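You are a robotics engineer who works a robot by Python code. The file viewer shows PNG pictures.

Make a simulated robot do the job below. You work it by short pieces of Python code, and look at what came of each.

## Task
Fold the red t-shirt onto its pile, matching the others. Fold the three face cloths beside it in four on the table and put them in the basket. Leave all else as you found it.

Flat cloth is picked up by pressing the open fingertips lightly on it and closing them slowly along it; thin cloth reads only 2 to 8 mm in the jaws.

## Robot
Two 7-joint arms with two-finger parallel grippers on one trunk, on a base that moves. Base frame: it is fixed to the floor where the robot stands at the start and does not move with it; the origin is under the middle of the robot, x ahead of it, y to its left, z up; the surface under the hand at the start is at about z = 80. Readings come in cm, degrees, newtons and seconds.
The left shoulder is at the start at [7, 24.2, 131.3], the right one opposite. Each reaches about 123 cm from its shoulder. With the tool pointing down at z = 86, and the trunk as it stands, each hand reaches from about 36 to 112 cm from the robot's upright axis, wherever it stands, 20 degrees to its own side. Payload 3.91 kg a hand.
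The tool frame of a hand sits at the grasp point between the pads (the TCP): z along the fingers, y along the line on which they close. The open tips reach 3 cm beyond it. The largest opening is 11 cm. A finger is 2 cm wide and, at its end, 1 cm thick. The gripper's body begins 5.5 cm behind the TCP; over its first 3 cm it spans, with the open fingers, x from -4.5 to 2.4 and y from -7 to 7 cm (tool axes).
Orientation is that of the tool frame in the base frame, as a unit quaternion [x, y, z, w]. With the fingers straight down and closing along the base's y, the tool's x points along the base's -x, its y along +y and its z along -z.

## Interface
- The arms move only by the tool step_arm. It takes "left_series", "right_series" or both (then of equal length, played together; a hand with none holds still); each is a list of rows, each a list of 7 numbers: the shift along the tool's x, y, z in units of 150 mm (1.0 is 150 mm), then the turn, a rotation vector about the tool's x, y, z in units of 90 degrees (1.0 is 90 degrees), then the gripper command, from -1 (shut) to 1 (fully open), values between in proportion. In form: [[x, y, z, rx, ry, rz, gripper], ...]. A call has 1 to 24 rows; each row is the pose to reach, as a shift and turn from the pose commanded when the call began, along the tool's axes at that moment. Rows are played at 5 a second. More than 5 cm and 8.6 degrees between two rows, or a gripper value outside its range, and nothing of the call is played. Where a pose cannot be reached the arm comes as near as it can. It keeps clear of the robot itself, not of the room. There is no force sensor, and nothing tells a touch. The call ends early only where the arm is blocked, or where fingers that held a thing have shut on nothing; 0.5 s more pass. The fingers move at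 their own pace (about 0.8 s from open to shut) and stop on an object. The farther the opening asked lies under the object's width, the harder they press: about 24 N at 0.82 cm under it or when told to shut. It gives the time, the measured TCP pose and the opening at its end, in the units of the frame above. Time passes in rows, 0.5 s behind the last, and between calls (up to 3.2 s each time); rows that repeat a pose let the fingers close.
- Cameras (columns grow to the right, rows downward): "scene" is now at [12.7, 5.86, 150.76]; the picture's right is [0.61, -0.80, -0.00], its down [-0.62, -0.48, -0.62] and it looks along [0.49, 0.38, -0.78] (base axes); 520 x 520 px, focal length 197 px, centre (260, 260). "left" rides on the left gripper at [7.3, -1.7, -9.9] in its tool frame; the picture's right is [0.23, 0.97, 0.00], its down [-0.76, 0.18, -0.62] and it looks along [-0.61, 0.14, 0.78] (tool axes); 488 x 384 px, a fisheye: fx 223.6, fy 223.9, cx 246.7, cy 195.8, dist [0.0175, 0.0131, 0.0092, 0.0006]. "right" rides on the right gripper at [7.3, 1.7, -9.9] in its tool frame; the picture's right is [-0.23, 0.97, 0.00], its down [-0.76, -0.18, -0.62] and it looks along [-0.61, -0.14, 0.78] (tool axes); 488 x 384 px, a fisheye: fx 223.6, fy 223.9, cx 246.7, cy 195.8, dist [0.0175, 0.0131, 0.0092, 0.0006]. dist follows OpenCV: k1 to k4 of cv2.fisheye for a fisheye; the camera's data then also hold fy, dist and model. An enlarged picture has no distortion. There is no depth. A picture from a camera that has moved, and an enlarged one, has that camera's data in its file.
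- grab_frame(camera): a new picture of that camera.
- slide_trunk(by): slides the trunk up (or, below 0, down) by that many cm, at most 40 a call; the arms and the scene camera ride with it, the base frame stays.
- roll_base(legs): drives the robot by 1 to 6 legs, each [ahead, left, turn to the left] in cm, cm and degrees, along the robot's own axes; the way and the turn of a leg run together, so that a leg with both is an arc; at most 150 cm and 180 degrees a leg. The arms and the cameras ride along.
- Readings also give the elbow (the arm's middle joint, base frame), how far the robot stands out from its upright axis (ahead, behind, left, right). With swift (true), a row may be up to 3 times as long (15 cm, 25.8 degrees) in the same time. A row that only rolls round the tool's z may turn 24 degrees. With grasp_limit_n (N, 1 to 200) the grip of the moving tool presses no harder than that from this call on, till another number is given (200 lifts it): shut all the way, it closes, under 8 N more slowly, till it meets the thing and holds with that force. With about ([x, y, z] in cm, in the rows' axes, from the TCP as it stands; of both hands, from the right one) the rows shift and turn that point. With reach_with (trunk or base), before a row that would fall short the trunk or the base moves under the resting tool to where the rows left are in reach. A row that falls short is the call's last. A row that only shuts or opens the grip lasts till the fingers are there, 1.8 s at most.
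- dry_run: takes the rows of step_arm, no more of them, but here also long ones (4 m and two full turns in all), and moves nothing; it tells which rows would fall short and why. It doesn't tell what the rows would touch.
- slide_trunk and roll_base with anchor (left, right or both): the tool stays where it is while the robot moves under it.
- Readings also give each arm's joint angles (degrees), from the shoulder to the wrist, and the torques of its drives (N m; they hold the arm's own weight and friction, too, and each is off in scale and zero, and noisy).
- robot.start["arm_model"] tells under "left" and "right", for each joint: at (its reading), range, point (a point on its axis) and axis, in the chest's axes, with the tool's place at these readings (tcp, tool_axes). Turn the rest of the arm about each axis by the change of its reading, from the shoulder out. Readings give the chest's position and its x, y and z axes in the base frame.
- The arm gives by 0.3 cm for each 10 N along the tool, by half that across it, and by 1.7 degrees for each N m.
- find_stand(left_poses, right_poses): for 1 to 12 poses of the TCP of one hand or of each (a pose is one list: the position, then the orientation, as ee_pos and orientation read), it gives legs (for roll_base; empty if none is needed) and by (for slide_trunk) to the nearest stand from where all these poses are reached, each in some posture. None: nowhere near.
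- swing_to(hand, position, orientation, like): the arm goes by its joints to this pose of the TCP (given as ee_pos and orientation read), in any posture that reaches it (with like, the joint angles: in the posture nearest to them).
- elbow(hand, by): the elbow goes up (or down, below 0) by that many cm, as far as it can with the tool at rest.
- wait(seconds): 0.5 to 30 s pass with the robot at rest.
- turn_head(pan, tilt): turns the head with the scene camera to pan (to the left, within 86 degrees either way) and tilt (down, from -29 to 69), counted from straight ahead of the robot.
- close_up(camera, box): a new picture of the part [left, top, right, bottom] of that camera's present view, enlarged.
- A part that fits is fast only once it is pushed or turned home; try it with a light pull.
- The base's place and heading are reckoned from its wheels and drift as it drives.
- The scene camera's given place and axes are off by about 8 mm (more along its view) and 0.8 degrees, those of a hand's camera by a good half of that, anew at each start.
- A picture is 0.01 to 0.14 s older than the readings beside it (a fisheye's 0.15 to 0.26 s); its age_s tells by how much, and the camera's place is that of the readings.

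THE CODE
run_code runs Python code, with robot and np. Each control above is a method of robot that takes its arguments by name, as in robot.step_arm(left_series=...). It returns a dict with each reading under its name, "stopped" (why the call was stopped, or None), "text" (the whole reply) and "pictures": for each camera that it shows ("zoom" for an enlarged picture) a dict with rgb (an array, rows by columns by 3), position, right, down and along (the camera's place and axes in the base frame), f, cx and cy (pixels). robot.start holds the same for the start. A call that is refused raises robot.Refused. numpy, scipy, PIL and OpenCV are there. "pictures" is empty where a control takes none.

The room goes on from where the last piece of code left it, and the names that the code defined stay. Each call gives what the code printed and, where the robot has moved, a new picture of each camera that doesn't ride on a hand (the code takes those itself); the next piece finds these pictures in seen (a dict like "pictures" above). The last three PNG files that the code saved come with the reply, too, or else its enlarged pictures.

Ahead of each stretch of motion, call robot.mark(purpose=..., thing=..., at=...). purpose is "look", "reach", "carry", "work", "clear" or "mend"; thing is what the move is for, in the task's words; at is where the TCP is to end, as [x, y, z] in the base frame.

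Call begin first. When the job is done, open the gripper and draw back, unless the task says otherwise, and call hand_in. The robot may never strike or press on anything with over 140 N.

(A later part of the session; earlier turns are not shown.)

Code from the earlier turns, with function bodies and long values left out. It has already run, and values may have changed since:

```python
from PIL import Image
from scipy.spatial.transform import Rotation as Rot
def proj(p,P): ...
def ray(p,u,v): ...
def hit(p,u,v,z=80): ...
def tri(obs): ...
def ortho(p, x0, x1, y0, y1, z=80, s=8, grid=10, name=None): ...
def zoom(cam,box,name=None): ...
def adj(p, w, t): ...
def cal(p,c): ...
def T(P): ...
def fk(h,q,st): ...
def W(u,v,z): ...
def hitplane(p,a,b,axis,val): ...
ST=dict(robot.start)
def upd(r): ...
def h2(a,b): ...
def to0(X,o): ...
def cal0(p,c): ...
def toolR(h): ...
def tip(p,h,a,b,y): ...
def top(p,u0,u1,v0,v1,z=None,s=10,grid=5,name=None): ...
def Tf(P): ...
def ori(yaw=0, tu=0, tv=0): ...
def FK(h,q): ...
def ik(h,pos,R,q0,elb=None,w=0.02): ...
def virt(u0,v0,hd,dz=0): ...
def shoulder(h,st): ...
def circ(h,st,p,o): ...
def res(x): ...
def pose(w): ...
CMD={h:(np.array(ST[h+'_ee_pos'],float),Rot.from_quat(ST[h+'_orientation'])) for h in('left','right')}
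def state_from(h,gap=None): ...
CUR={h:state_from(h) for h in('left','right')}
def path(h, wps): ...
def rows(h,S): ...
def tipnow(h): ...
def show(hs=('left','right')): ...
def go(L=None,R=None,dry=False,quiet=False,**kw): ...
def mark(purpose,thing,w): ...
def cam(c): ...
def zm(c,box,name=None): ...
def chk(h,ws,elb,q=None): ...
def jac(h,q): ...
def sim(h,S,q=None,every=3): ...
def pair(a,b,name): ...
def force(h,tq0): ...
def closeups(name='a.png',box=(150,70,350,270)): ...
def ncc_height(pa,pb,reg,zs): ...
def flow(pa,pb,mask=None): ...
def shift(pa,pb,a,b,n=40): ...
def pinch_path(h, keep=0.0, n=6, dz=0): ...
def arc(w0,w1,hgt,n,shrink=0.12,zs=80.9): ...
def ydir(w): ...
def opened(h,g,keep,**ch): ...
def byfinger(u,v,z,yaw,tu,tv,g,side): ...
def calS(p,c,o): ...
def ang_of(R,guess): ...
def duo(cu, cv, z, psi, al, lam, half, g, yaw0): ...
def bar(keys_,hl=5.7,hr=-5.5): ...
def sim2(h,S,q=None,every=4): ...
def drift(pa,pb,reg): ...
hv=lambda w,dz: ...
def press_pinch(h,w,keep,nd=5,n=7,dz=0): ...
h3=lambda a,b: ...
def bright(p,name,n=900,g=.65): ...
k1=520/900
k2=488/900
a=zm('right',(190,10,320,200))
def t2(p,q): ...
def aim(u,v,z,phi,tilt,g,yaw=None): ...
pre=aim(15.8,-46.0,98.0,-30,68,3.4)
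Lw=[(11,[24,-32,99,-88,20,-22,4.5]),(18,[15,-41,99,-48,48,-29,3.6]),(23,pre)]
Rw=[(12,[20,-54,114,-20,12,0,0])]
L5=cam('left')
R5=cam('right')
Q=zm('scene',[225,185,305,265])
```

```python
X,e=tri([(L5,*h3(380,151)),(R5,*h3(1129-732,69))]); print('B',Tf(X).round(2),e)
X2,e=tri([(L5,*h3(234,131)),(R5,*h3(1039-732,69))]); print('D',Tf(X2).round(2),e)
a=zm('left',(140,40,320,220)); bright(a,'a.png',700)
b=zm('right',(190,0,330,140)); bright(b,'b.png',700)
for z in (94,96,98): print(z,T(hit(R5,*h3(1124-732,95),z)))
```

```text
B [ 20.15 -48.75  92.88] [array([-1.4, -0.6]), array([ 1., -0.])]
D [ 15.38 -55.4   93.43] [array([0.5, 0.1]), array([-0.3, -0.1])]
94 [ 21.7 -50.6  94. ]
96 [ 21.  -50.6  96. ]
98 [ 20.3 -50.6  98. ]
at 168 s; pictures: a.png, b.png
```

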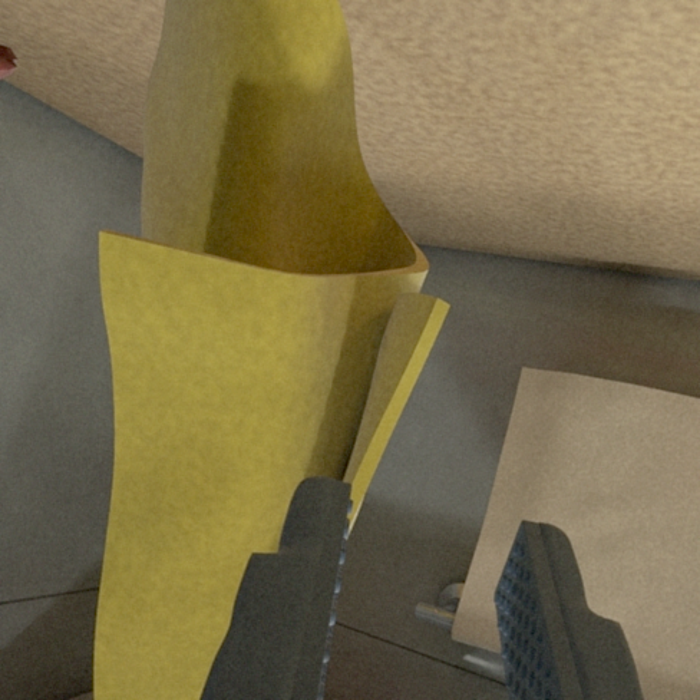

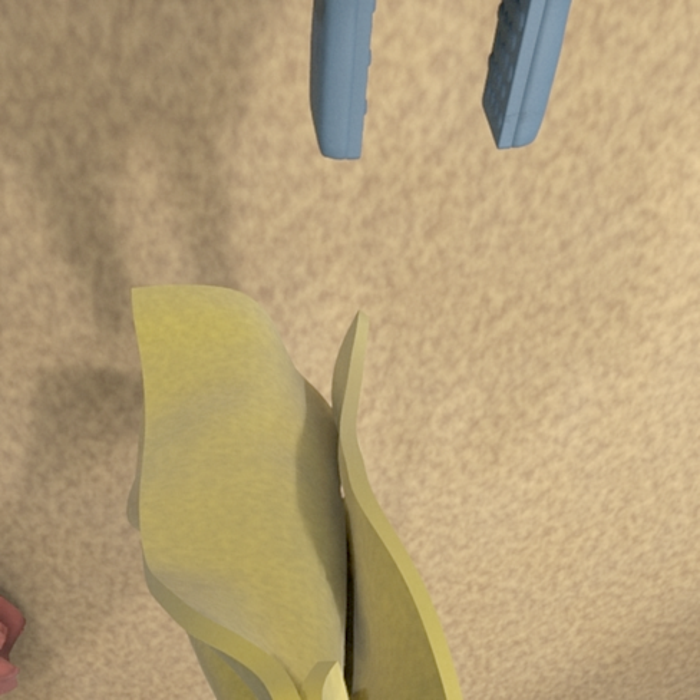

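```python
Lw=[(3,aim(18.3,-48.1,95.8,-31,68,2.7)),(7,aim(22.05,-50.55,94.15,-32,68,2.6)),(8,aim(22.05,-50.55,94.15,-32,68,2.6)),(12,aim(22.05,-50.55,94.15,-32,68,0))]
go(Lw)
a=zm('left',(140,40,340,240)); bright(a,'a.png',700)
b=zm('right',(190,0,330,140)); bright(b,'b.png',700)
```

```text
left tip [ 22.01 -50.29  94.35] cmd [ 22.05 -50.55  94.15 -32.    57.67 -36.03   0.  ] gap 0.36 elbow [16.4  8.5 92.6] q [40.9, 18.6, -68.5, 109.8, -19.0, -81.8, 70.5] tq [36.05, -2.07, 11.62, 7.85, -0.45, 0.0, -0.14]
at 181 s; pictures: scene, a.png, b.png
```

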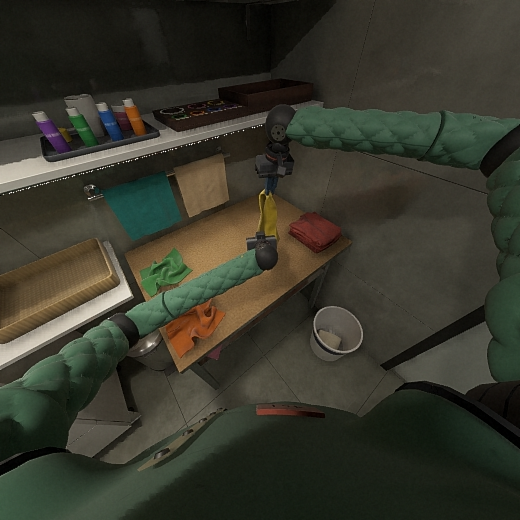

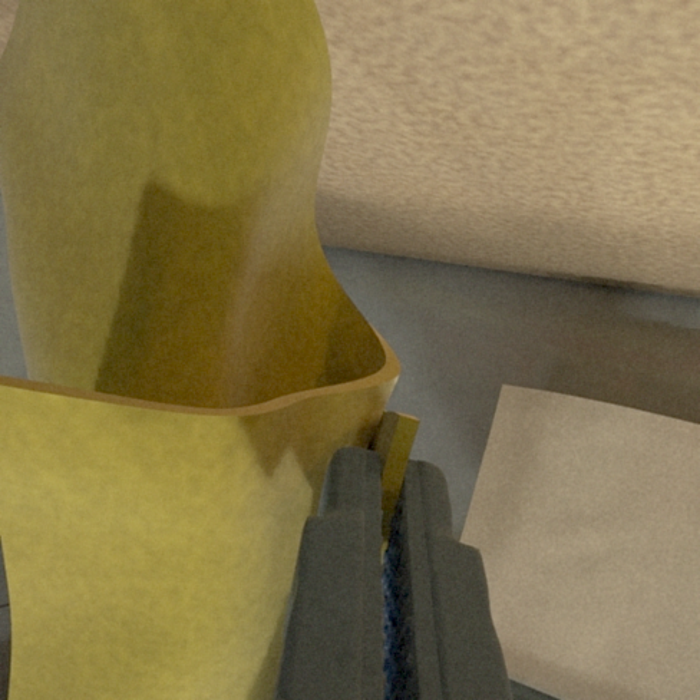

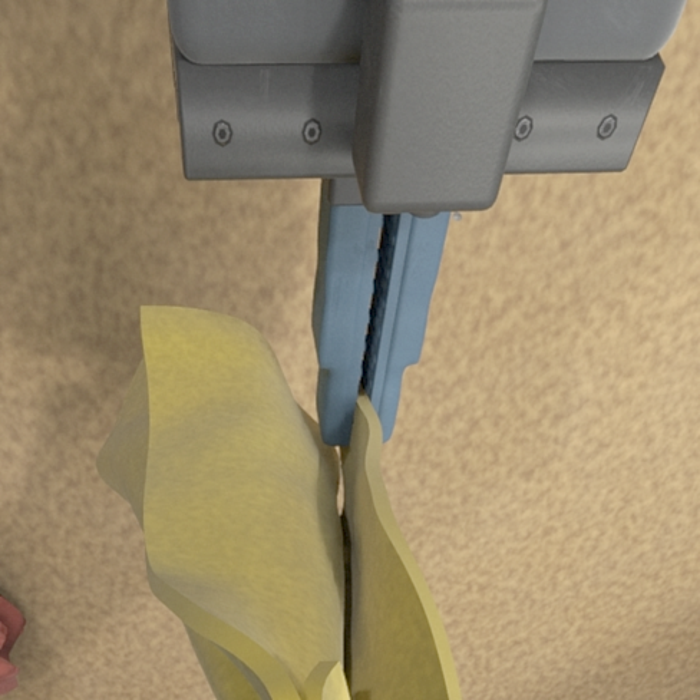

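```python
Lw=[(7,[19.5,-44,98,-50,44,-24,0]),(13,[24,-38.5,102.5,-72,30,-5,0]),(20,[31,-35.9,106,-90,20,12,0])]
Rw=[(7,[22,-55,111.5,15,15,0,0]),(13,[26,-56.5,107.5,55,18,0,0]),(20,[31,-57.2,103.6,90,20,3,0])]
SL,SR=path('left',Lw),path('right',Rw); print(np.linalg.norm(SL[:,:3]-SR[:,:3],axis=1).round(1))
go(Lw,Rw,dry=True); sim2('left',SL,every=5); sim2('right',SR,every=5)
mark('work','yellow face cloth, spread it',Lw[-1][1])
go(Lw,Rw)
L5=cam('left'); R5=cam('right'); pair(L5,R5,'a.png'); Q=zm('scene',[190,160,310,280]); bright(Q,'b.png')
```

```text
[19.7 19.2 18.8 18.3 18.  17.7 17.6 17.5 17.5 17.7 18.  18.4 18.8 19.1
 19.6 20.  20.4 20.8 21.2 21.4]
left max step 1.6 cm 6.3 deg, rows 20
right max step 1.1 cm 7.1 deg, rows 20
every row is in reach
   left 5 [ 44.  21. -68. 117.  -4. -93.  57.] err 0.0 elb [18.6  9.1 95. ] wrist [  3.3 -36.6 108.4] cam [  7.5 -36.1  96. ]
   left 10 [  51.   24.  -65.  120.   19. -107.   38.] err 0.0 elb [ 23.    9.4 100.5] wrist [  7.4 -35.3 116.7] cam [ 10.8 -30.3 105. ]
   left 15 [  61.   27.  -66.  114.   42. -115.   21.] err 0.0 elb [ 27.7   9.4 108.8] wrist [ 15.3 -37.  123.1] cam [ 18.5 -28.3 113.8]
   left 20 [  74.   29.  -76.  105.   60. -115.    8.] err 0.0 elb [ 31.2   9.2 119. ] wrist [ 23.  -39.6 126.2] cam [ 26.5 -29.1 119.2]
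   right 5 [ 94.  44. -92. 108.  85. -78.  30.] err 0.0 elb [-28.8 -79.1 133.5] wrist [ 15.2 -55.2 133.6] cam [  9.  -55.3 122. ]
   right 10 [ 93.  43. -94. 104.  82. -74.  -3.] err 0.0 elb [-27.7 -78.8 132.5] wrist [ 17.2 -56.6 130.7] cam [ 12.8 -61.2 119.2]
   right 15 [ 91.  40. -96.  99.  81. -69. -36.] err 0.0 elb [-25.2 -77.8 131.3] wrist [ 20.5 -57.8 127.3] cam [ 19.8 -65.5 116.7]
   right 20 [ 89.  37. -96.  93.  83. -64. -63.] err 0.0 elb [-22.6 -76.6 129.9] wrist [ 24.  -59.1 124.5] cam [ 26.9 -67.3 114.7]
STOPPED: stopped in row 20 (left hand): the arm was blocked; the commanded pose is now the measured one
clock: 186.4
left_ee_pos: [72.79, 50.24, 107.96]
left_orientation: [0.536, 0.82, 0.199, 0.014]
left_finger_gap: 0.34
left_joint angles: [78.9, 29.5, -81.7, 105.2, 63.7, -110.8, 12.3]
left_joint torques: [47.6, 1.02, 16.74, -0.94, 0.06, -0.76, -0.14]
left_elbow: [56.9, 93.5, 122.4]
right_ee_pos: [81.11, 30.57, 105.89]
right_orientation: [0.815, -0.553, 0.07, -0.16]
right_finger_gap: 0.48
right_joint angles: [89.9, 38.6, -96.9, 95.9, 82.1, -63.6, -60.4]
right_joint torques: [55.86, 2.63, 17.09, -1.37, 0.37, 0.72, 0.21]
right_elbow: [39.1, -7.8, 130.8]
left joints allow a turn about the tool's z of: [190.0, -160.0]
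right joints allow a turn about the tool's z of: [230.0, -110.0]
trunk travel left (down, up): [-75.8, 18.2]
robot x, y, heading: [-4.32, 53.9, -8.1]
stands out: [92.0, 27.0, 56.0, 64.0]
chest position: [-2.85, 53.66, 131.24]
chest axes: [[0.9902, -0.1395, -0.0113], [0.1395, 0.9902, 0.0007], [0.0111, -0.0023, 0.9999]]
head pan, tilt: [-8.0, 48.0]
stopped in row 20 (left hand): the arm was blocked; the commanded pose is now the measured one
left tip [ 30.78 -35.59 105.84] cmd [ 31.  -35.9 106.  -90.   20.   12.    0. ] gap 0.34 elbow [ 32.3  10.  122.4] q [78.9, 29.5, -81.7, 105.2, 63.7, -110.8, 12.3] tq [47.6, 1.02, 16.74, -0.94, 0.06, -0.76, -0.14]
right tip [ 30.76 -57.26 103.73] cmd [ 31.  -57.2 103.6  90.   20.    3.    0. ] gap 0.48 elbow [-23.7 -76.3 130.8] q [89.9, 38.6, -96.9, 95.9, 82.1, -63.6, -60.4] tq [55.86, 2.63, 17.09, -1.37, 0.37, 0.72, 0.21]
at 189 s; pictures: scene, a.png, b.png
```

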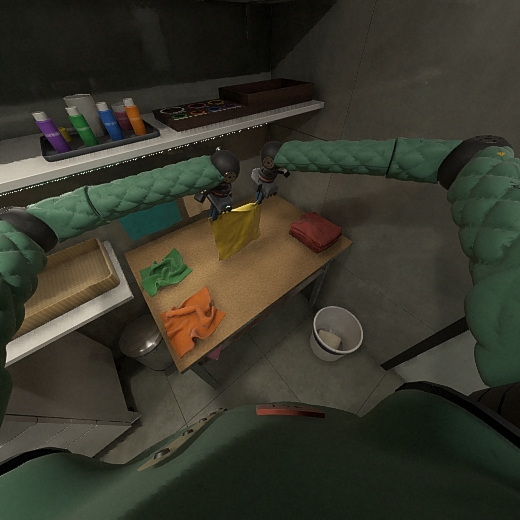

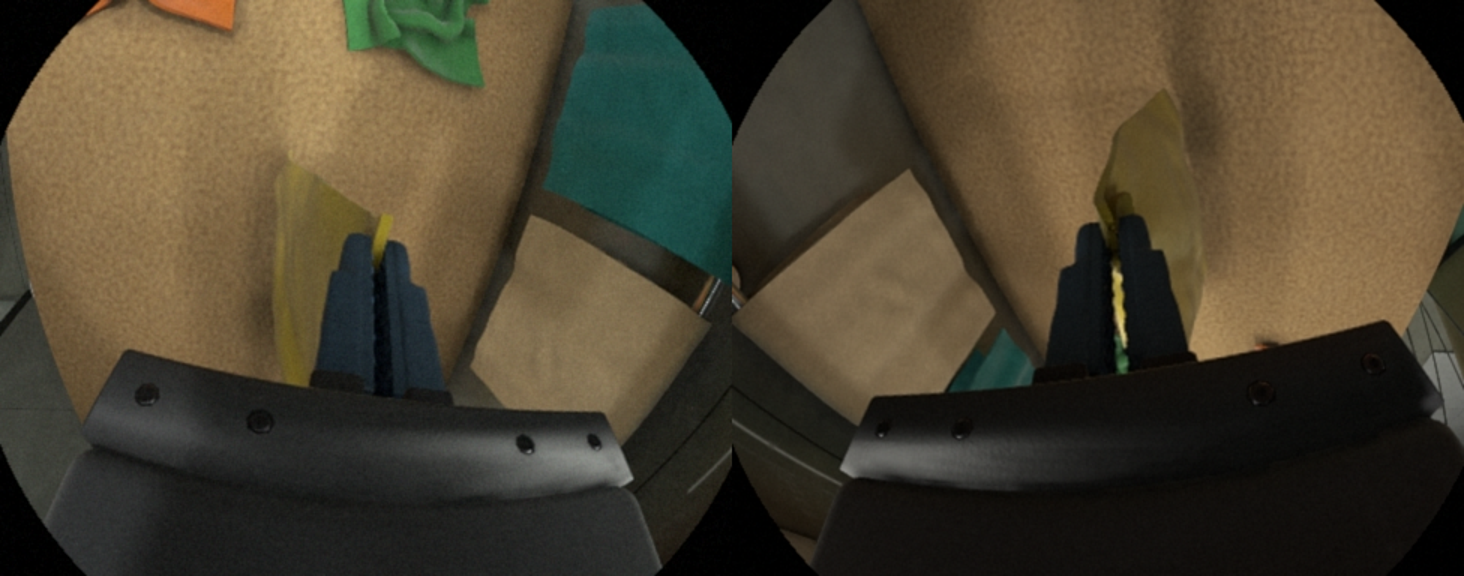

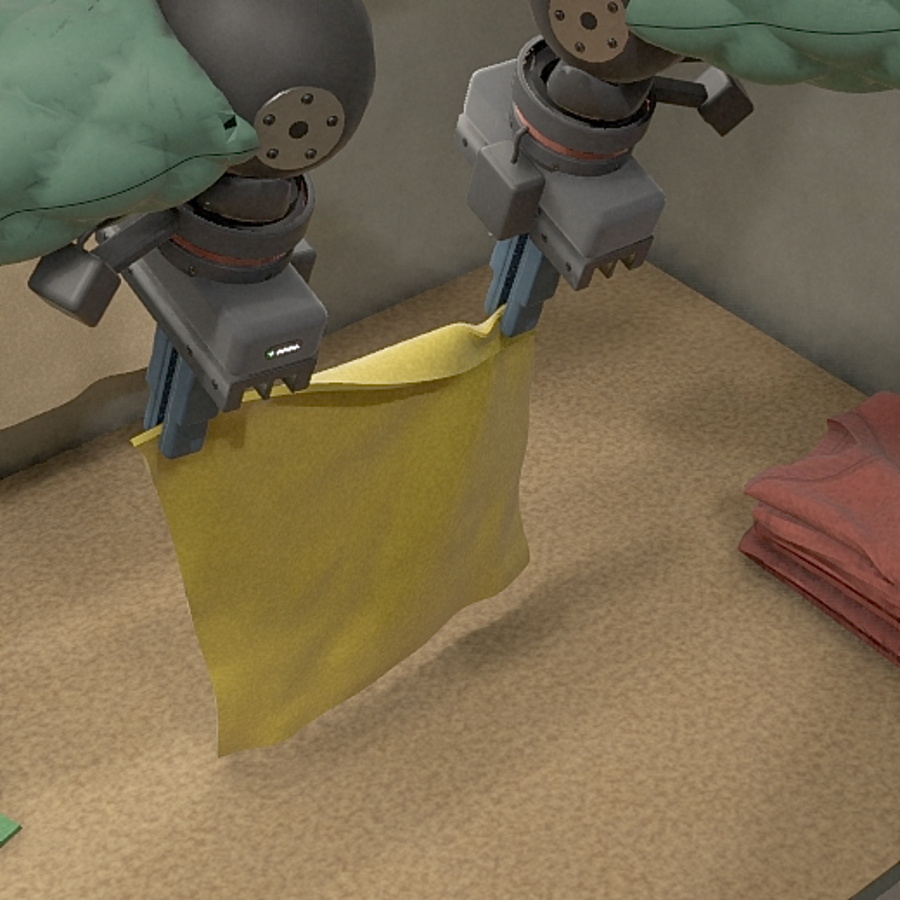

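```python
def resync(hs=('left','right')):
    for h in hs:
        CMD[h]=(np.array(ST[h+'_ee_pos'],float),Rot.from_quat(ST[h+'_orientation']))
        g=CUR[h][6]; CUR[h]=np.r_[tipnow(h),ang_of(CMD[h][1],CUR[h][3:6]),g]
resync(); print(CUR)
print('bottom',t2.__name__,[T(tri([(Q,*np.array(p)*k1),(c,*q)])[0]) for p,c,q in [((218,756),L5,h3(291,161)),((529,562),R5,h3(1163-732,89))]])
b=zm('right',(190,90,310,210)); bright(b,'a.png',600)
c=zm('scene',[245,190,275,220]); bright(c,'b.png',600)
d=zm('scene',[0,60,260,320]); bright(d,'c.png',900,1)
```

```text
{'left': array([ 30.77688876, -35.58582857, 105.84315906, -89.32480007,
        19.97192957,  11.44819592,   0.        ]), 'right': array([ 30.75644328, -57.26350332, 103.73022512,  88.70121057,
        19.84991472,   3.22558338,   0.        ])}
bottom t2 [array([ 31.1, -34.1,  82.9]), array([ 32.1, -59.2,  83.1])]
at 189 s; pictures: a.png, b.png, c.png
```

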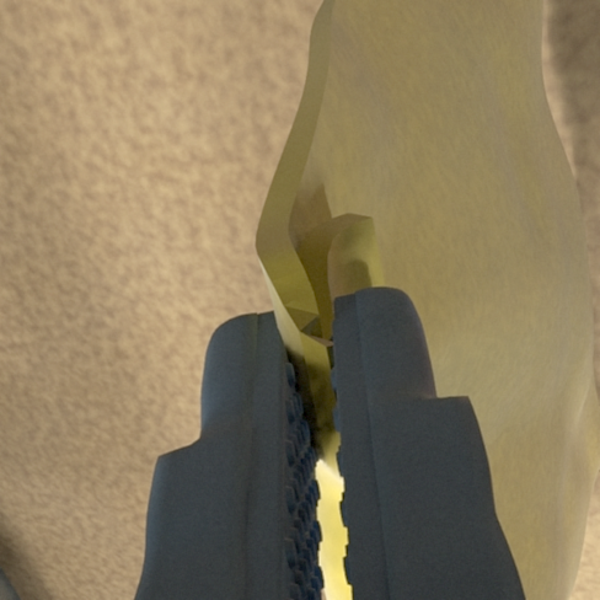

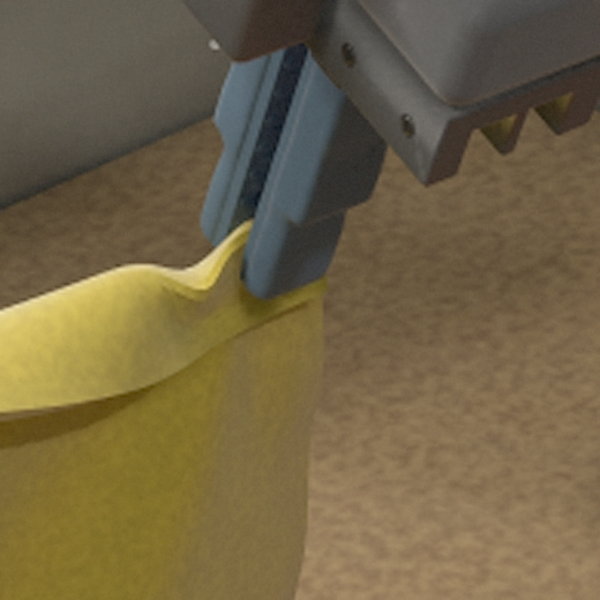

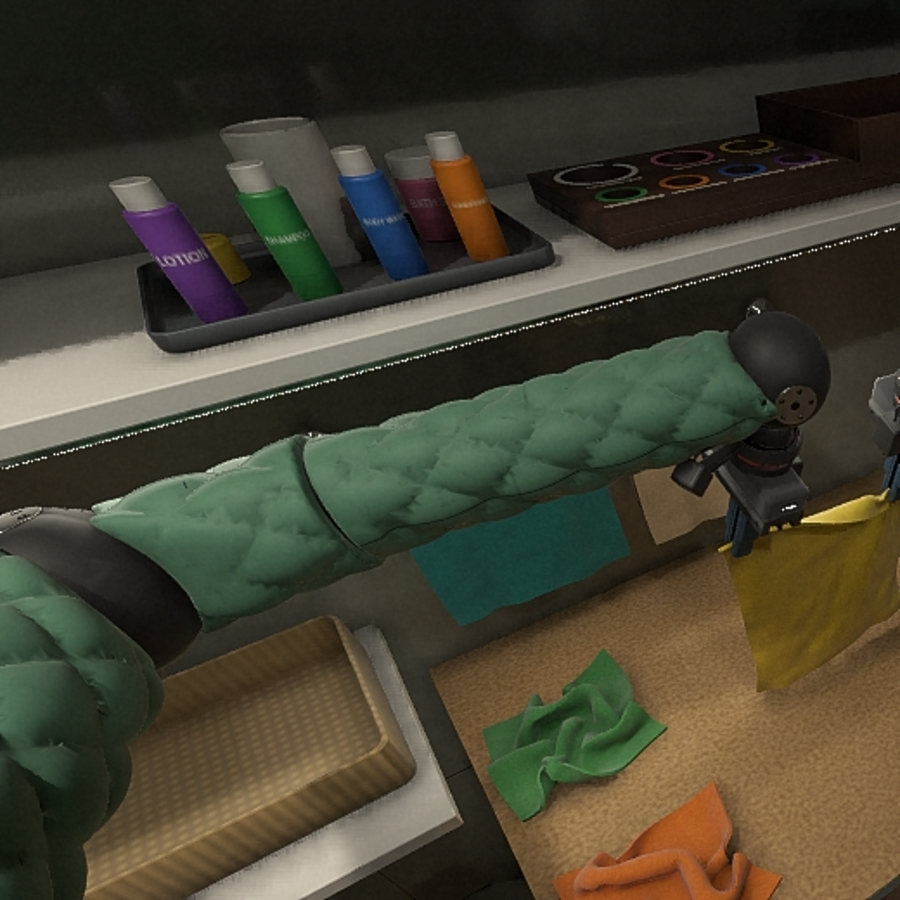

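```python
Lw=[(3,[29.8,-36.4,103.3,-90,20,11,0]),(7,[24,-36.4,99.3,-90,22,11,0]),(12,[15,-36.4,92.5,-90,25,11,0]),(17,[7.5,-36.4,87.5,-90,25,11,0])]
Rw=[(3,[29.9,-57.1,101.3,90,20,3,0]),(7,[24.5,-57.1,97.4,90,22,3,0]),(12,[16,-57.1,90.8,90,25,3,0]),(17,[8.9,-57.1,86,90,25,3,0])]
go(Lw,Rw,dry=True); sim2('left',path('left',Lw),every=6); sim2('right',path('right',Rw),every=6)
mark('work','yellow face cloth, lay it flat',Lw[-1][1])
go(Lw,Rw)
L5=cam('left'); R5=cam('right'); pair(L5,R5,'a.png'); Q=zm('scene',[195,200,315,320]); bright(Q,'b.png')
Image.fromarray(np.hstack([top(L5,0,36,-64,-28,s=14,grid=2),top(Q,0,36,-64,-28,s=14,grid=2),top(R5,0,36,-64,-28,s=14,grid=2)])).save('c.png')
```

```text
left max step 2.4 cm 0.8 deg, rows 17
right max step 2.3 cm 0.8 deg, rows 17
every row is in reach
   left 6 [  75.   28.  -84.  109.   60. -110.   17.] err 0.0 elb [ 31.5   8.2 119.2] wrist [ 17.2 -39.8 120.5] cam [ 20.9 -29.4 113.4]
   left 12 [  70.   23.  -90.  114.   53. -112.   29.] err 0.0 elb [ 29.2   4.2 113.5] wrist [  5.2 -39.7 112. ] cam [  9.4 -29.3 105.2]
   left 17 [  65.   18.  -94.  116.   50. -114.   36.] err 0.0 elb [ 26.6   1.1 109. ] wrist [ -2.3 -39.7 107. ] cam [  1.9 -29.3 100.2]
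   right 6 [ 87.  42. -99. 100.  77. -60. -60.] err 0.0 elb [-26.7 -78.4 128.1] wrist [ 18.5 -59.  119.1] cam [ 21.7 -67.2 109.4]
   right 12 [  82.   52. -102.  111.   65.  -53.  -53.] err 0.0 elb [-35.8 -80.7 124.6] wrist [  7.2 -59.  111. ] cam [ 10.9 -67.2 101.5]
   right 17 [  78.   57. -104.  117.   58.  -50.  -50.] err 0.0 elb [-41.5 -81.3 122.9] wrist [ 1.000e-01 -5.900e+01  1.062e+02] cam [  3.8 -67.2  96.7]
STOPPED: stopped in row 5 (left hand): the arm was blocked; the commanded pose is now the measured one
clock: 190.4
left_ee_pos: [72.03, 49.21, 105.11]
left_orientation: [0.543, 0.817, 0.196, 0.015]
left_finger_gap: 0.34
left_joint angles: [81.6, 29.0, -88.2, 105.1, 65.6, -105.7, 14.7]
left_joint torques: [51.88, 1.35, 16.87, -1.71, 0.1, -0.58, -0.15]
left_elbow: [57.3, 92.9, 124.3]
right_ee_pos: [80.29, 30.42, 103.56]
right_orientation: [0.82, -0.545, 0.074, -0.159]
right_finger_gap: 0.48
right_joint angles: [88.6, 39.1, -97.7, 96.8, 80.2, -62.2, -60.5]
right_joint torques: [54.96, 2.2, 17.14, -0.76, 0.41, 0.77, 0.19]
right_elbow: [38.7, -8.2, 129.8]
left joints allow a turn about the tool's z of: [190.0, -160.0]
right joints allow a turn about the tool's z of: [240.0, -110.0]
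trunk travel left (down, up): [-75.8, 18.2]
robot x, y, heading: [-4.33, 53.91, -8.1]
stands out: [91.0, 27.0, 55.0, 64.0]
chest position: [-2.83, 53.74, 131.28]
chest axes: [[0.9901, -0.1396, -0.0114], [0.1396, 0.9902, 0.0001], [0.0113, -0.0017, 0.9999]]
head pan, tilt: [-8.0, 48.0]
stopped in row 5 (left hand): the arm was blocked; the commanded pose is now the measured one
left tip [ 29.67 -36.25 102.99] cmd [  7.5 -36.4  87.5 -90.   25.   11.    0. ] gap 0.34 elbow [ 32.4   9.3 124.3] q [81.6, 29.0, -88.2, 105.1, 65.6, -105.7, 14.7] tq [51.88, 1.35, 16.87, -1.71, 0.1, -0.58, -0.15]
right tip [ 29.95 -57.09 101.4 ] cmd [  8.9 -57.1  86.   90.   25.    3.    0. ] gap 0.48 elbow [-24.2 -76.5 129.8] q [88.6, 39.1, -97.7, 96.8, 80.2, -62.2, -60.5] tq [54.96, 2.2, 17.14, -0.76, 0.41, 0.77, 0.19]
at 192 s; pictures: scene, a.png, b.png, c.png
```

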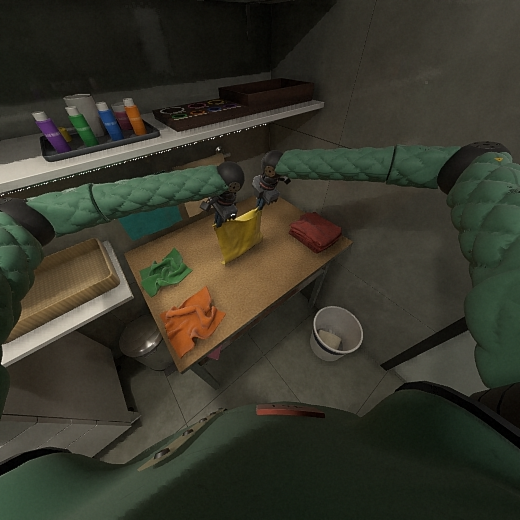

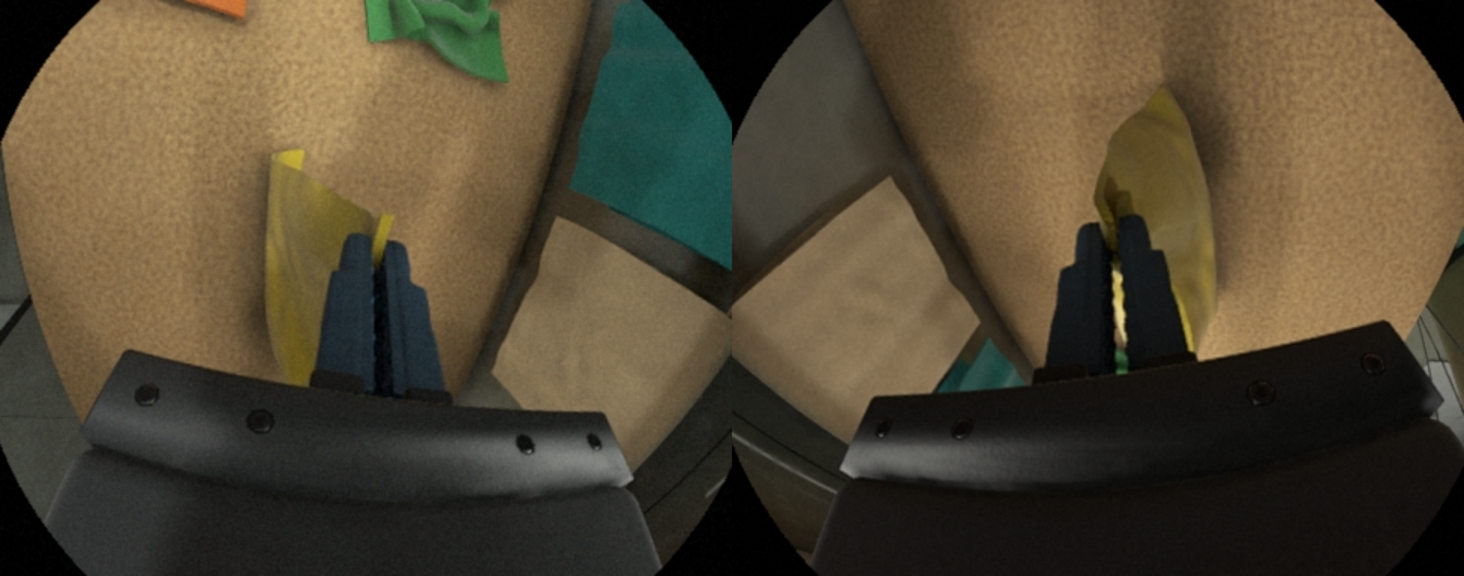

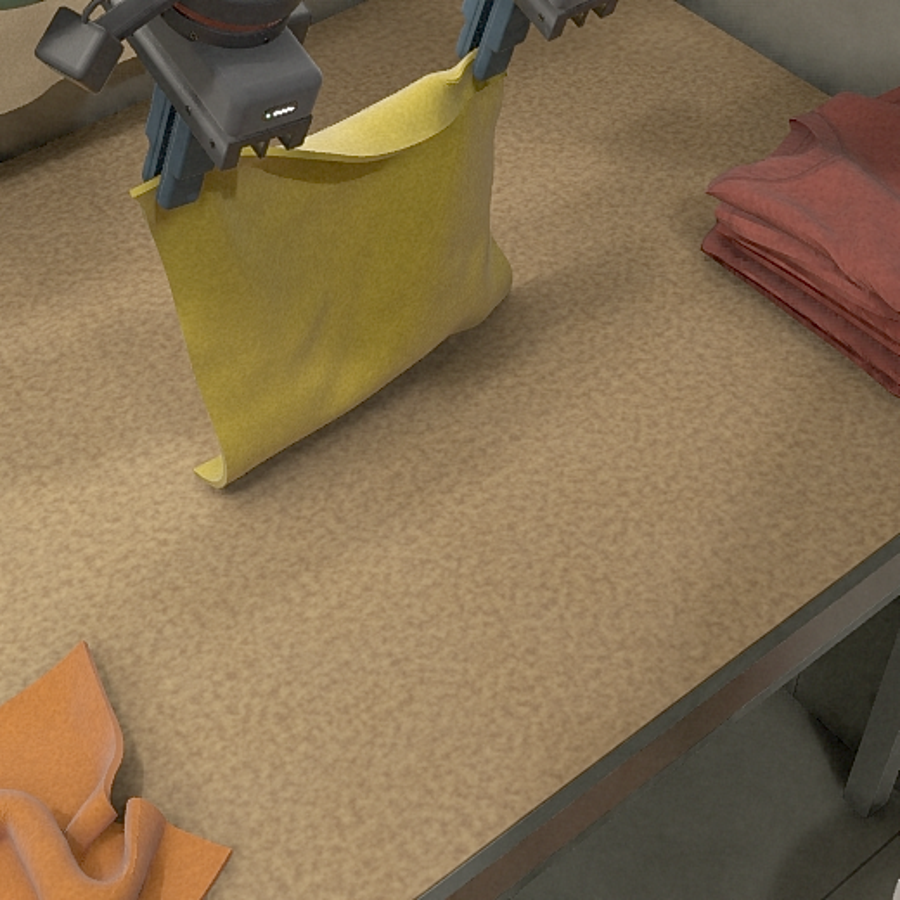

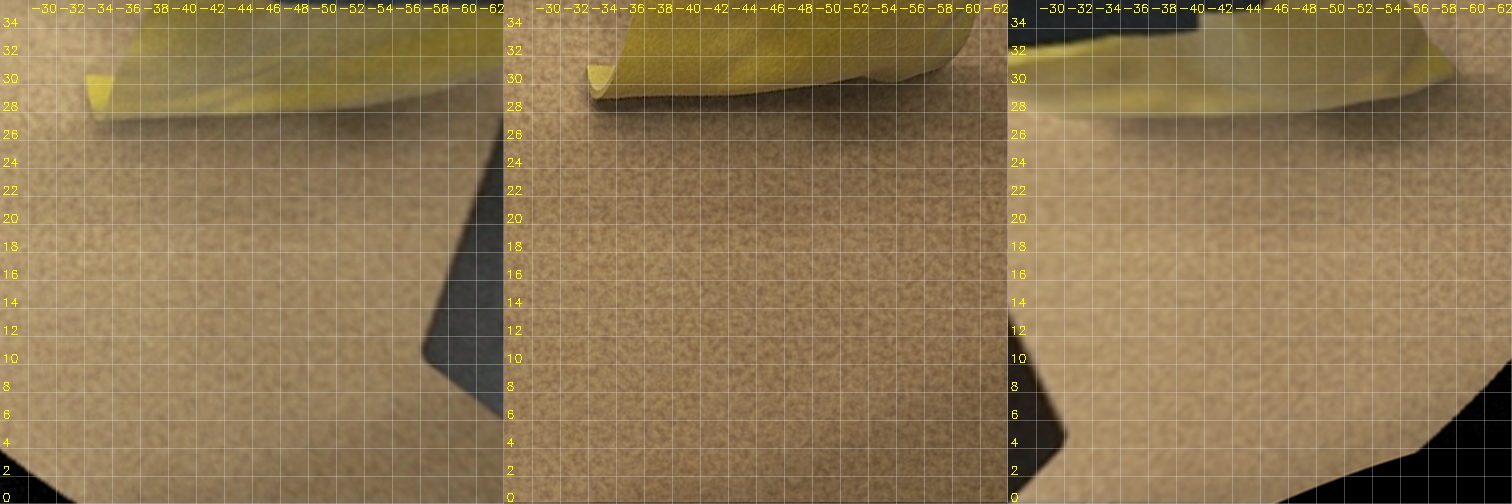

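```python
resync()
mark('mend','left elbow, away from the shelf',CUR['left'])
r=upd(robot.elbow(hand='left',by=-10)); show(['left'])
Lw=[(3,[27.5,-36.4,101.3,-90,20,0,0]),(6,[22.5,-36.4,98,-90,22,-4,0]),(10,[15,-36.4,92.5,-90,25,-3,0]),(15,[7.5,-36.4,87.5,-90,25,0,0])]
Rw=[(3,[27.8,-57.1,99.6,90,20,3,0]),(6,[23,-57.1,96.2,90,22,3,0]),(10,[16,-57.1,90.8,90,25,3,0]),(15,[8.9,-57.1,86,90,25,3,0])]
go(Lw,Rw,dry=True); sim2('left',path('left',Lw),every=3)
```

```text
left tip [ 29.62 -36.3  102.98] cmd [ 29.67 -36.25 102.99 -90.2   19.81  11.     0.  ] gap 0.34 elbow [ 30.3   9.  114.8] q [69.4, 27.2, -73.1, 105.1, 55.3, -115.9, 8.4] tq [46.1, 1.49, 15.87, 0.92, 0.08, -0.6, -0.1]
left max step 2.5 cm 4.6 deg, rows 15
right max step 2.3 cm 1.0 deg, rows 15
every row is in reach
   left 3 [  65.   31.  -71.  112.   52. -107.   11.] err 0.0 elb [ 29.6  12.4 112.4] wrist [ 19.5 -35.7 121.9] cam [ 23.3 -26.9 112.9]
   left 6 [  62.   31.  -73.  117.   46. -105.   16.] err 0.0 elb [ 28.5  12.9 109.6] wrist [ 13.8 -34.2 118.2] cam [ 18.  -26.1 108.7]
   left 9 [  59.   28.  -78.  120.   40. -107.   22.] err 0.0 elb [ 27.   11.  106.6] wrist [  7.1 -34.4 113.5] cam [ 11.8 -26.2 104.4]
   left 12 [  56.   25.  -81.  121.   37. -110.   26.] err 0.0 elb [ 25.4   9.  103.9] wrist [  2.  -34.9 110. ] cam [  6.7 -26.5 101.1]
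   left 15 [  54.   22.  -84.  121.   35. -112.   29.] err 0.0 elb [ 23.6   6.8 101.6] wrist [ -2.3 -35.6 107.3] cam [  2.3 -26.9  98.6]
at 193 s; pictures: scene
```

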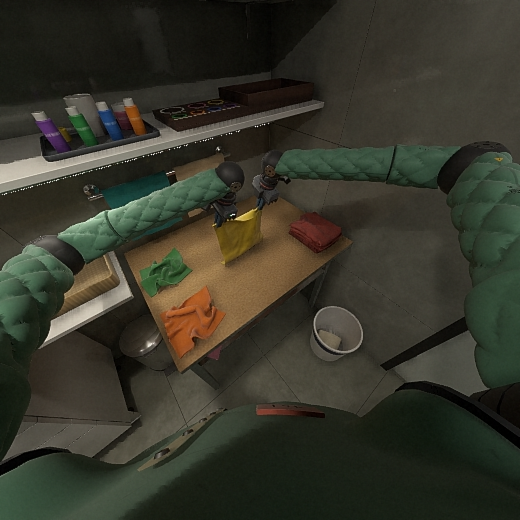

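```python
mark('work','yellow face cloth, lay it flat',Lw[-1][1])
r=go(Lw,Rw)
if r['stopped']: resync()
L5=cam('left'); R5=cam('right'); pair(L5,R5,'a.png'); Q=zm('scene',[195,200,315,320]); bright(Q,'b.png')
Image.fromarray(np.hstack([top(L5,0,36,-64,-28,s=14,grid=2),top(Q,0,36,-64,-28,s=14,grid=2),top(R5,0,36,-64,-28,s=14,grid=2)])).save('c.png')
```

```text
left tip [  7.37 -36.42  87.52] cmd [  7.5 -36.4  87.5 -90.   25.    0.    0. ] gap 0.34 elbow [ 27.5   4.6 109.2] q [65.1, 21.5, -94.7, 119.8, 42.9, -105.4, 37.4] tq [39.62, -0.06, 14.18, 3.01, 0.17, -0.54, -0.15]
right tip [  8.8  -57.17  85.83] cmd [  8.9 -57.1  86.   90.   25.    3.    0. ] gap 0.48 elbow [-42.1 -80.3 122.7] q [76.2, 57.7, -103.6, 117.7, 56.1, -49.3, -49.5] tq [40.73, 7.43, 14.5, 2.74, 0.42, 0.79, 0.16]
at 197 s; pictures: scene, a.png, b.png, c.png
```

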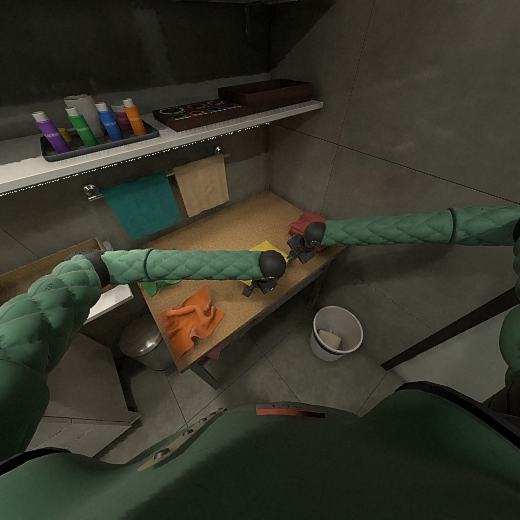

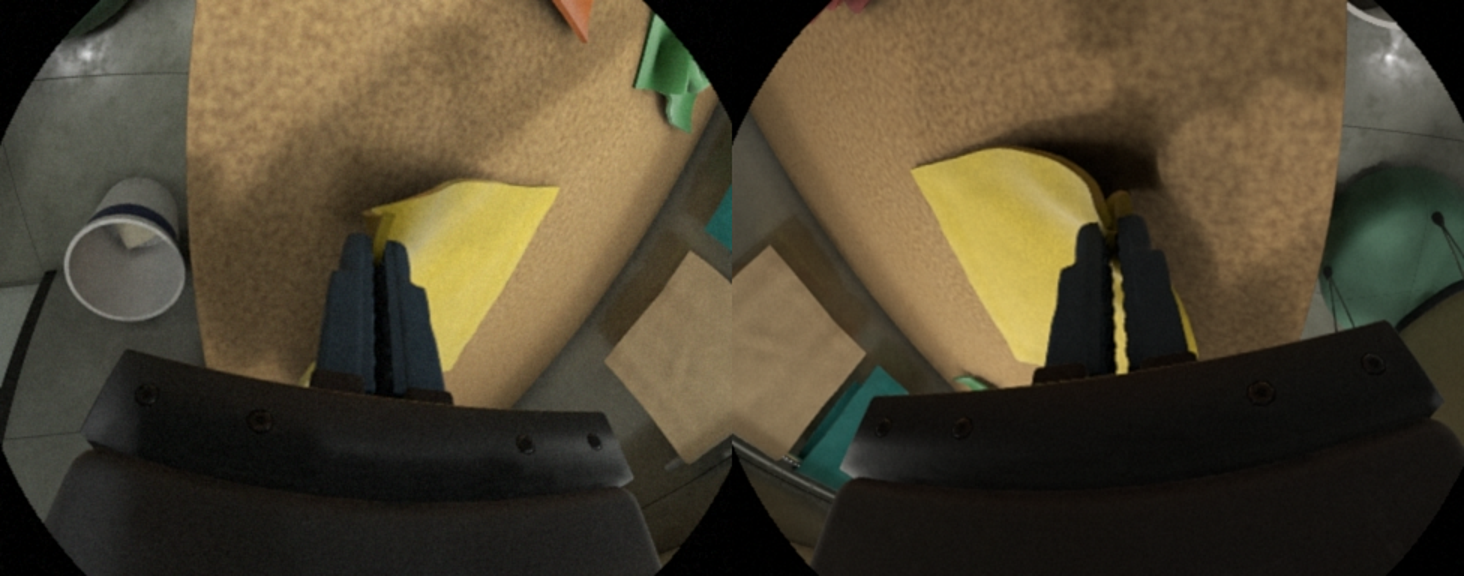

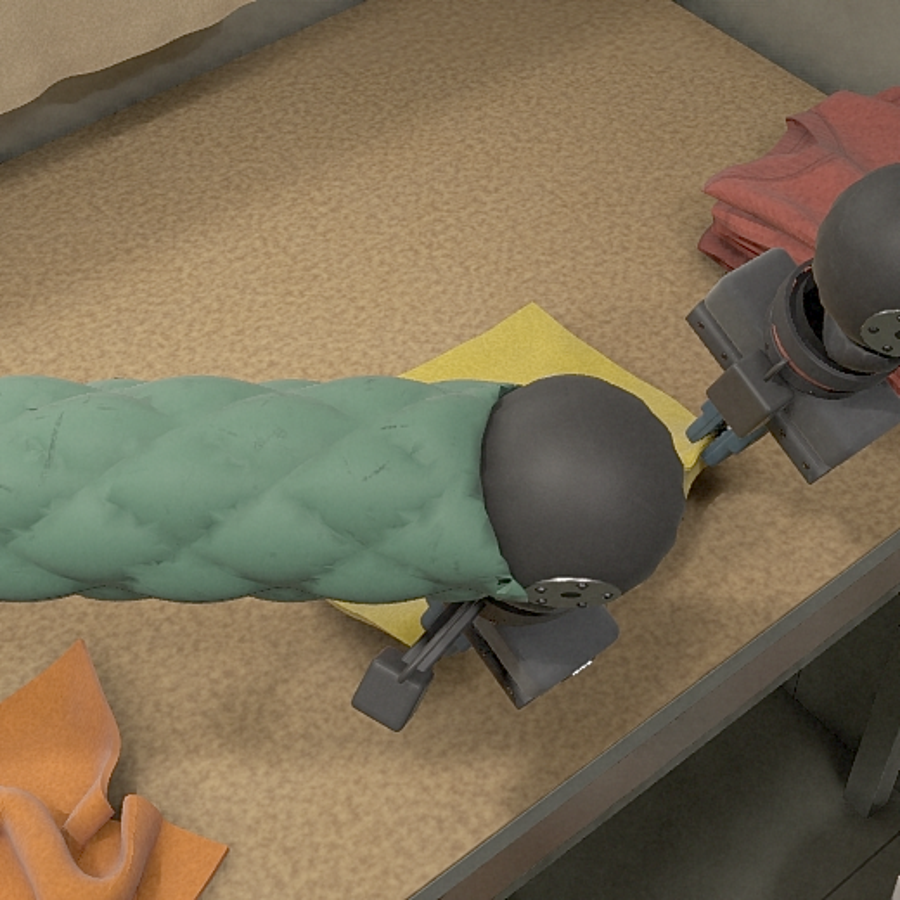

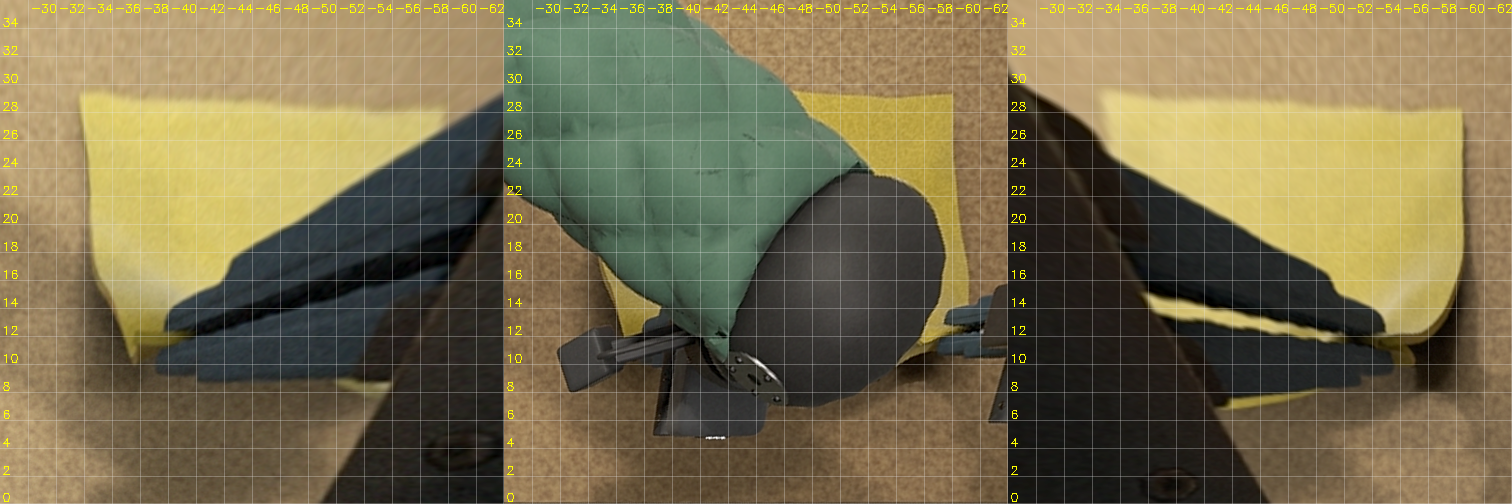

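```python
Lw=[(4,[12,-36.2,89.6,-90,8,2,0]),(8,[18.5,-36,89.6,-90,-14,4,0]),(12,[24.8,-35.8,85.6,-90,-33,5,0]),(15,[27.3,-35.7,82.6,-90,-42,5,0])]
Rw=[(4,[12.2,-57.0,87.6,90,8,3,0]),(8,[17.3,-56.9,87.7,90,-14,2,0]),(12,[22.3,-56.8,84.9,90,-33,1,0]),(15,[24.2,-56.7,82.7,90,-42,0,0])]
go(Lw,Rw,dry=True); sim2('left',path('left',Lw),every=4); sim2('right',path('right',Rw),every=4)
```

```text
left max step 2.3 cm 5.8 deg, rows 15
right max step 1.8 cm 5.8 deg, rows 15
every row is in reach
   left 4 [ 65.  28. -85. 116.  60. -98.  27.] err 0.0 elb [ 28.4   9.7 110.7] wrist [  8.4 -36.2 111.4] cam [ 10.3 -27.1 102.1]
   left 8 [ 63.  31. -77. 103.  82. -94.  11.] err 0.0 elb [ 28.4  13.  110.3] wrist [ 23.3 -36.8 111.1] cam [ 21.6 -27.4 102.2]
   left 12 [ 60.  30. -73.  86.  96. -97.  -5.] err 0.0 elb [ 27.3  12.2 107.8] wrist [ 36.4 -36.9 104.4] cam [ 31.7 -27.3  96.7]
   left 15 [  58.   27.  -72.   75.  102. -100.  -13.] err 0.0 elb [ 26.3  10.4 106.1] wrist [ 41.7 -36.7  99.3] cam [ 35.8 -27.2  92.5]
   right 4 [  82.   48. -104.  107.   77.  -65.  -59.] err 0.0 elb [-33.1 -80.1 124.6] wrist [  9.6 -58.9 109.5] cam [ 10.5 -67.1  99.3]
   right 8 [  84.   35. -106.   90.   93.  -83.  -66.] err 0.0 elb [-21.1 -75.5 125.1] wrist [ 23.1 -58.4 109. ] cam [ 20.2 -66.8  99.3]
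   right 12 [  82.   20. -108.   67.  101.  -99.  -75.] err 0.0 elb [-10.6 -67.6 122.1] wrist [ 34.8 -57.9 103.1] cam [ 29.  -66.5  95.1]
   right 15 [  79.   13. -111.   53.  102. -107.  -80.] err 0.0 elb [ -6.1 -62.1 119.3] wrist [ 39.4 -57.5  98.8] cam [ 32.4 -66.2  91.8]
at 197 s; pictures: scene
```

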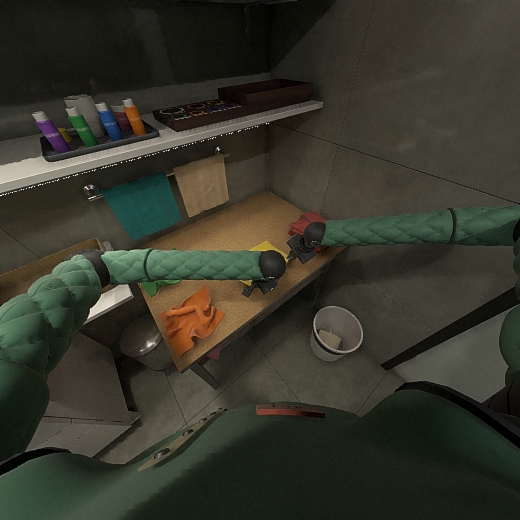

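```python
mark('work','yellow face cloth, first fold',Lw[-1][1])
r=go(Lw,Rw)
if r['stopped']: resync()
def look(reg=(6,38,-64,-28),z=81.3,box=(205,205,305,305),s=14):
    global L5,R5,Q
    L5=cam('left'); R5=cam('right'); pair(L5,R5,'a.png'); Q=zm('scene',box); bright(Q,'b.png',800)
    Image.fromarray(np.hstack([top(p,*reg,z=z,s=s,grid=2) for p in (L5,Q,R5)])).save('c.png')
look()
```

```text
left tip [ 27.28 -35.7   82.58] cmd [ 27.3 -35.7  82.6 -90.  -42.    5.    0. ] gap 0.32 elbow [ 26.2  10.8 105. ] q [56.9, 26.5, -71.1, 76.4, 100.4, -99.6, -11.3] tq [47.76, 4.65, 14.31, 4.09, 0.97, -0.52, -0.09]
right tip [ 24.2  -56.83  82.57] cmd [ 24.2 -56.7  82.7  90.  -42.    0.    0. ] gap 0.48 elbow [ -7.5 -63.5 120.5] q [79.7, 16.0, -110.4, 59.9, 102.0, -105.3, -76.6] tq [62.5, 2.61, 11.67, -3.39, 0.7, -0.22, 0.21]
at 201 s; pictures: scene, a.png, b.png, c.png
```

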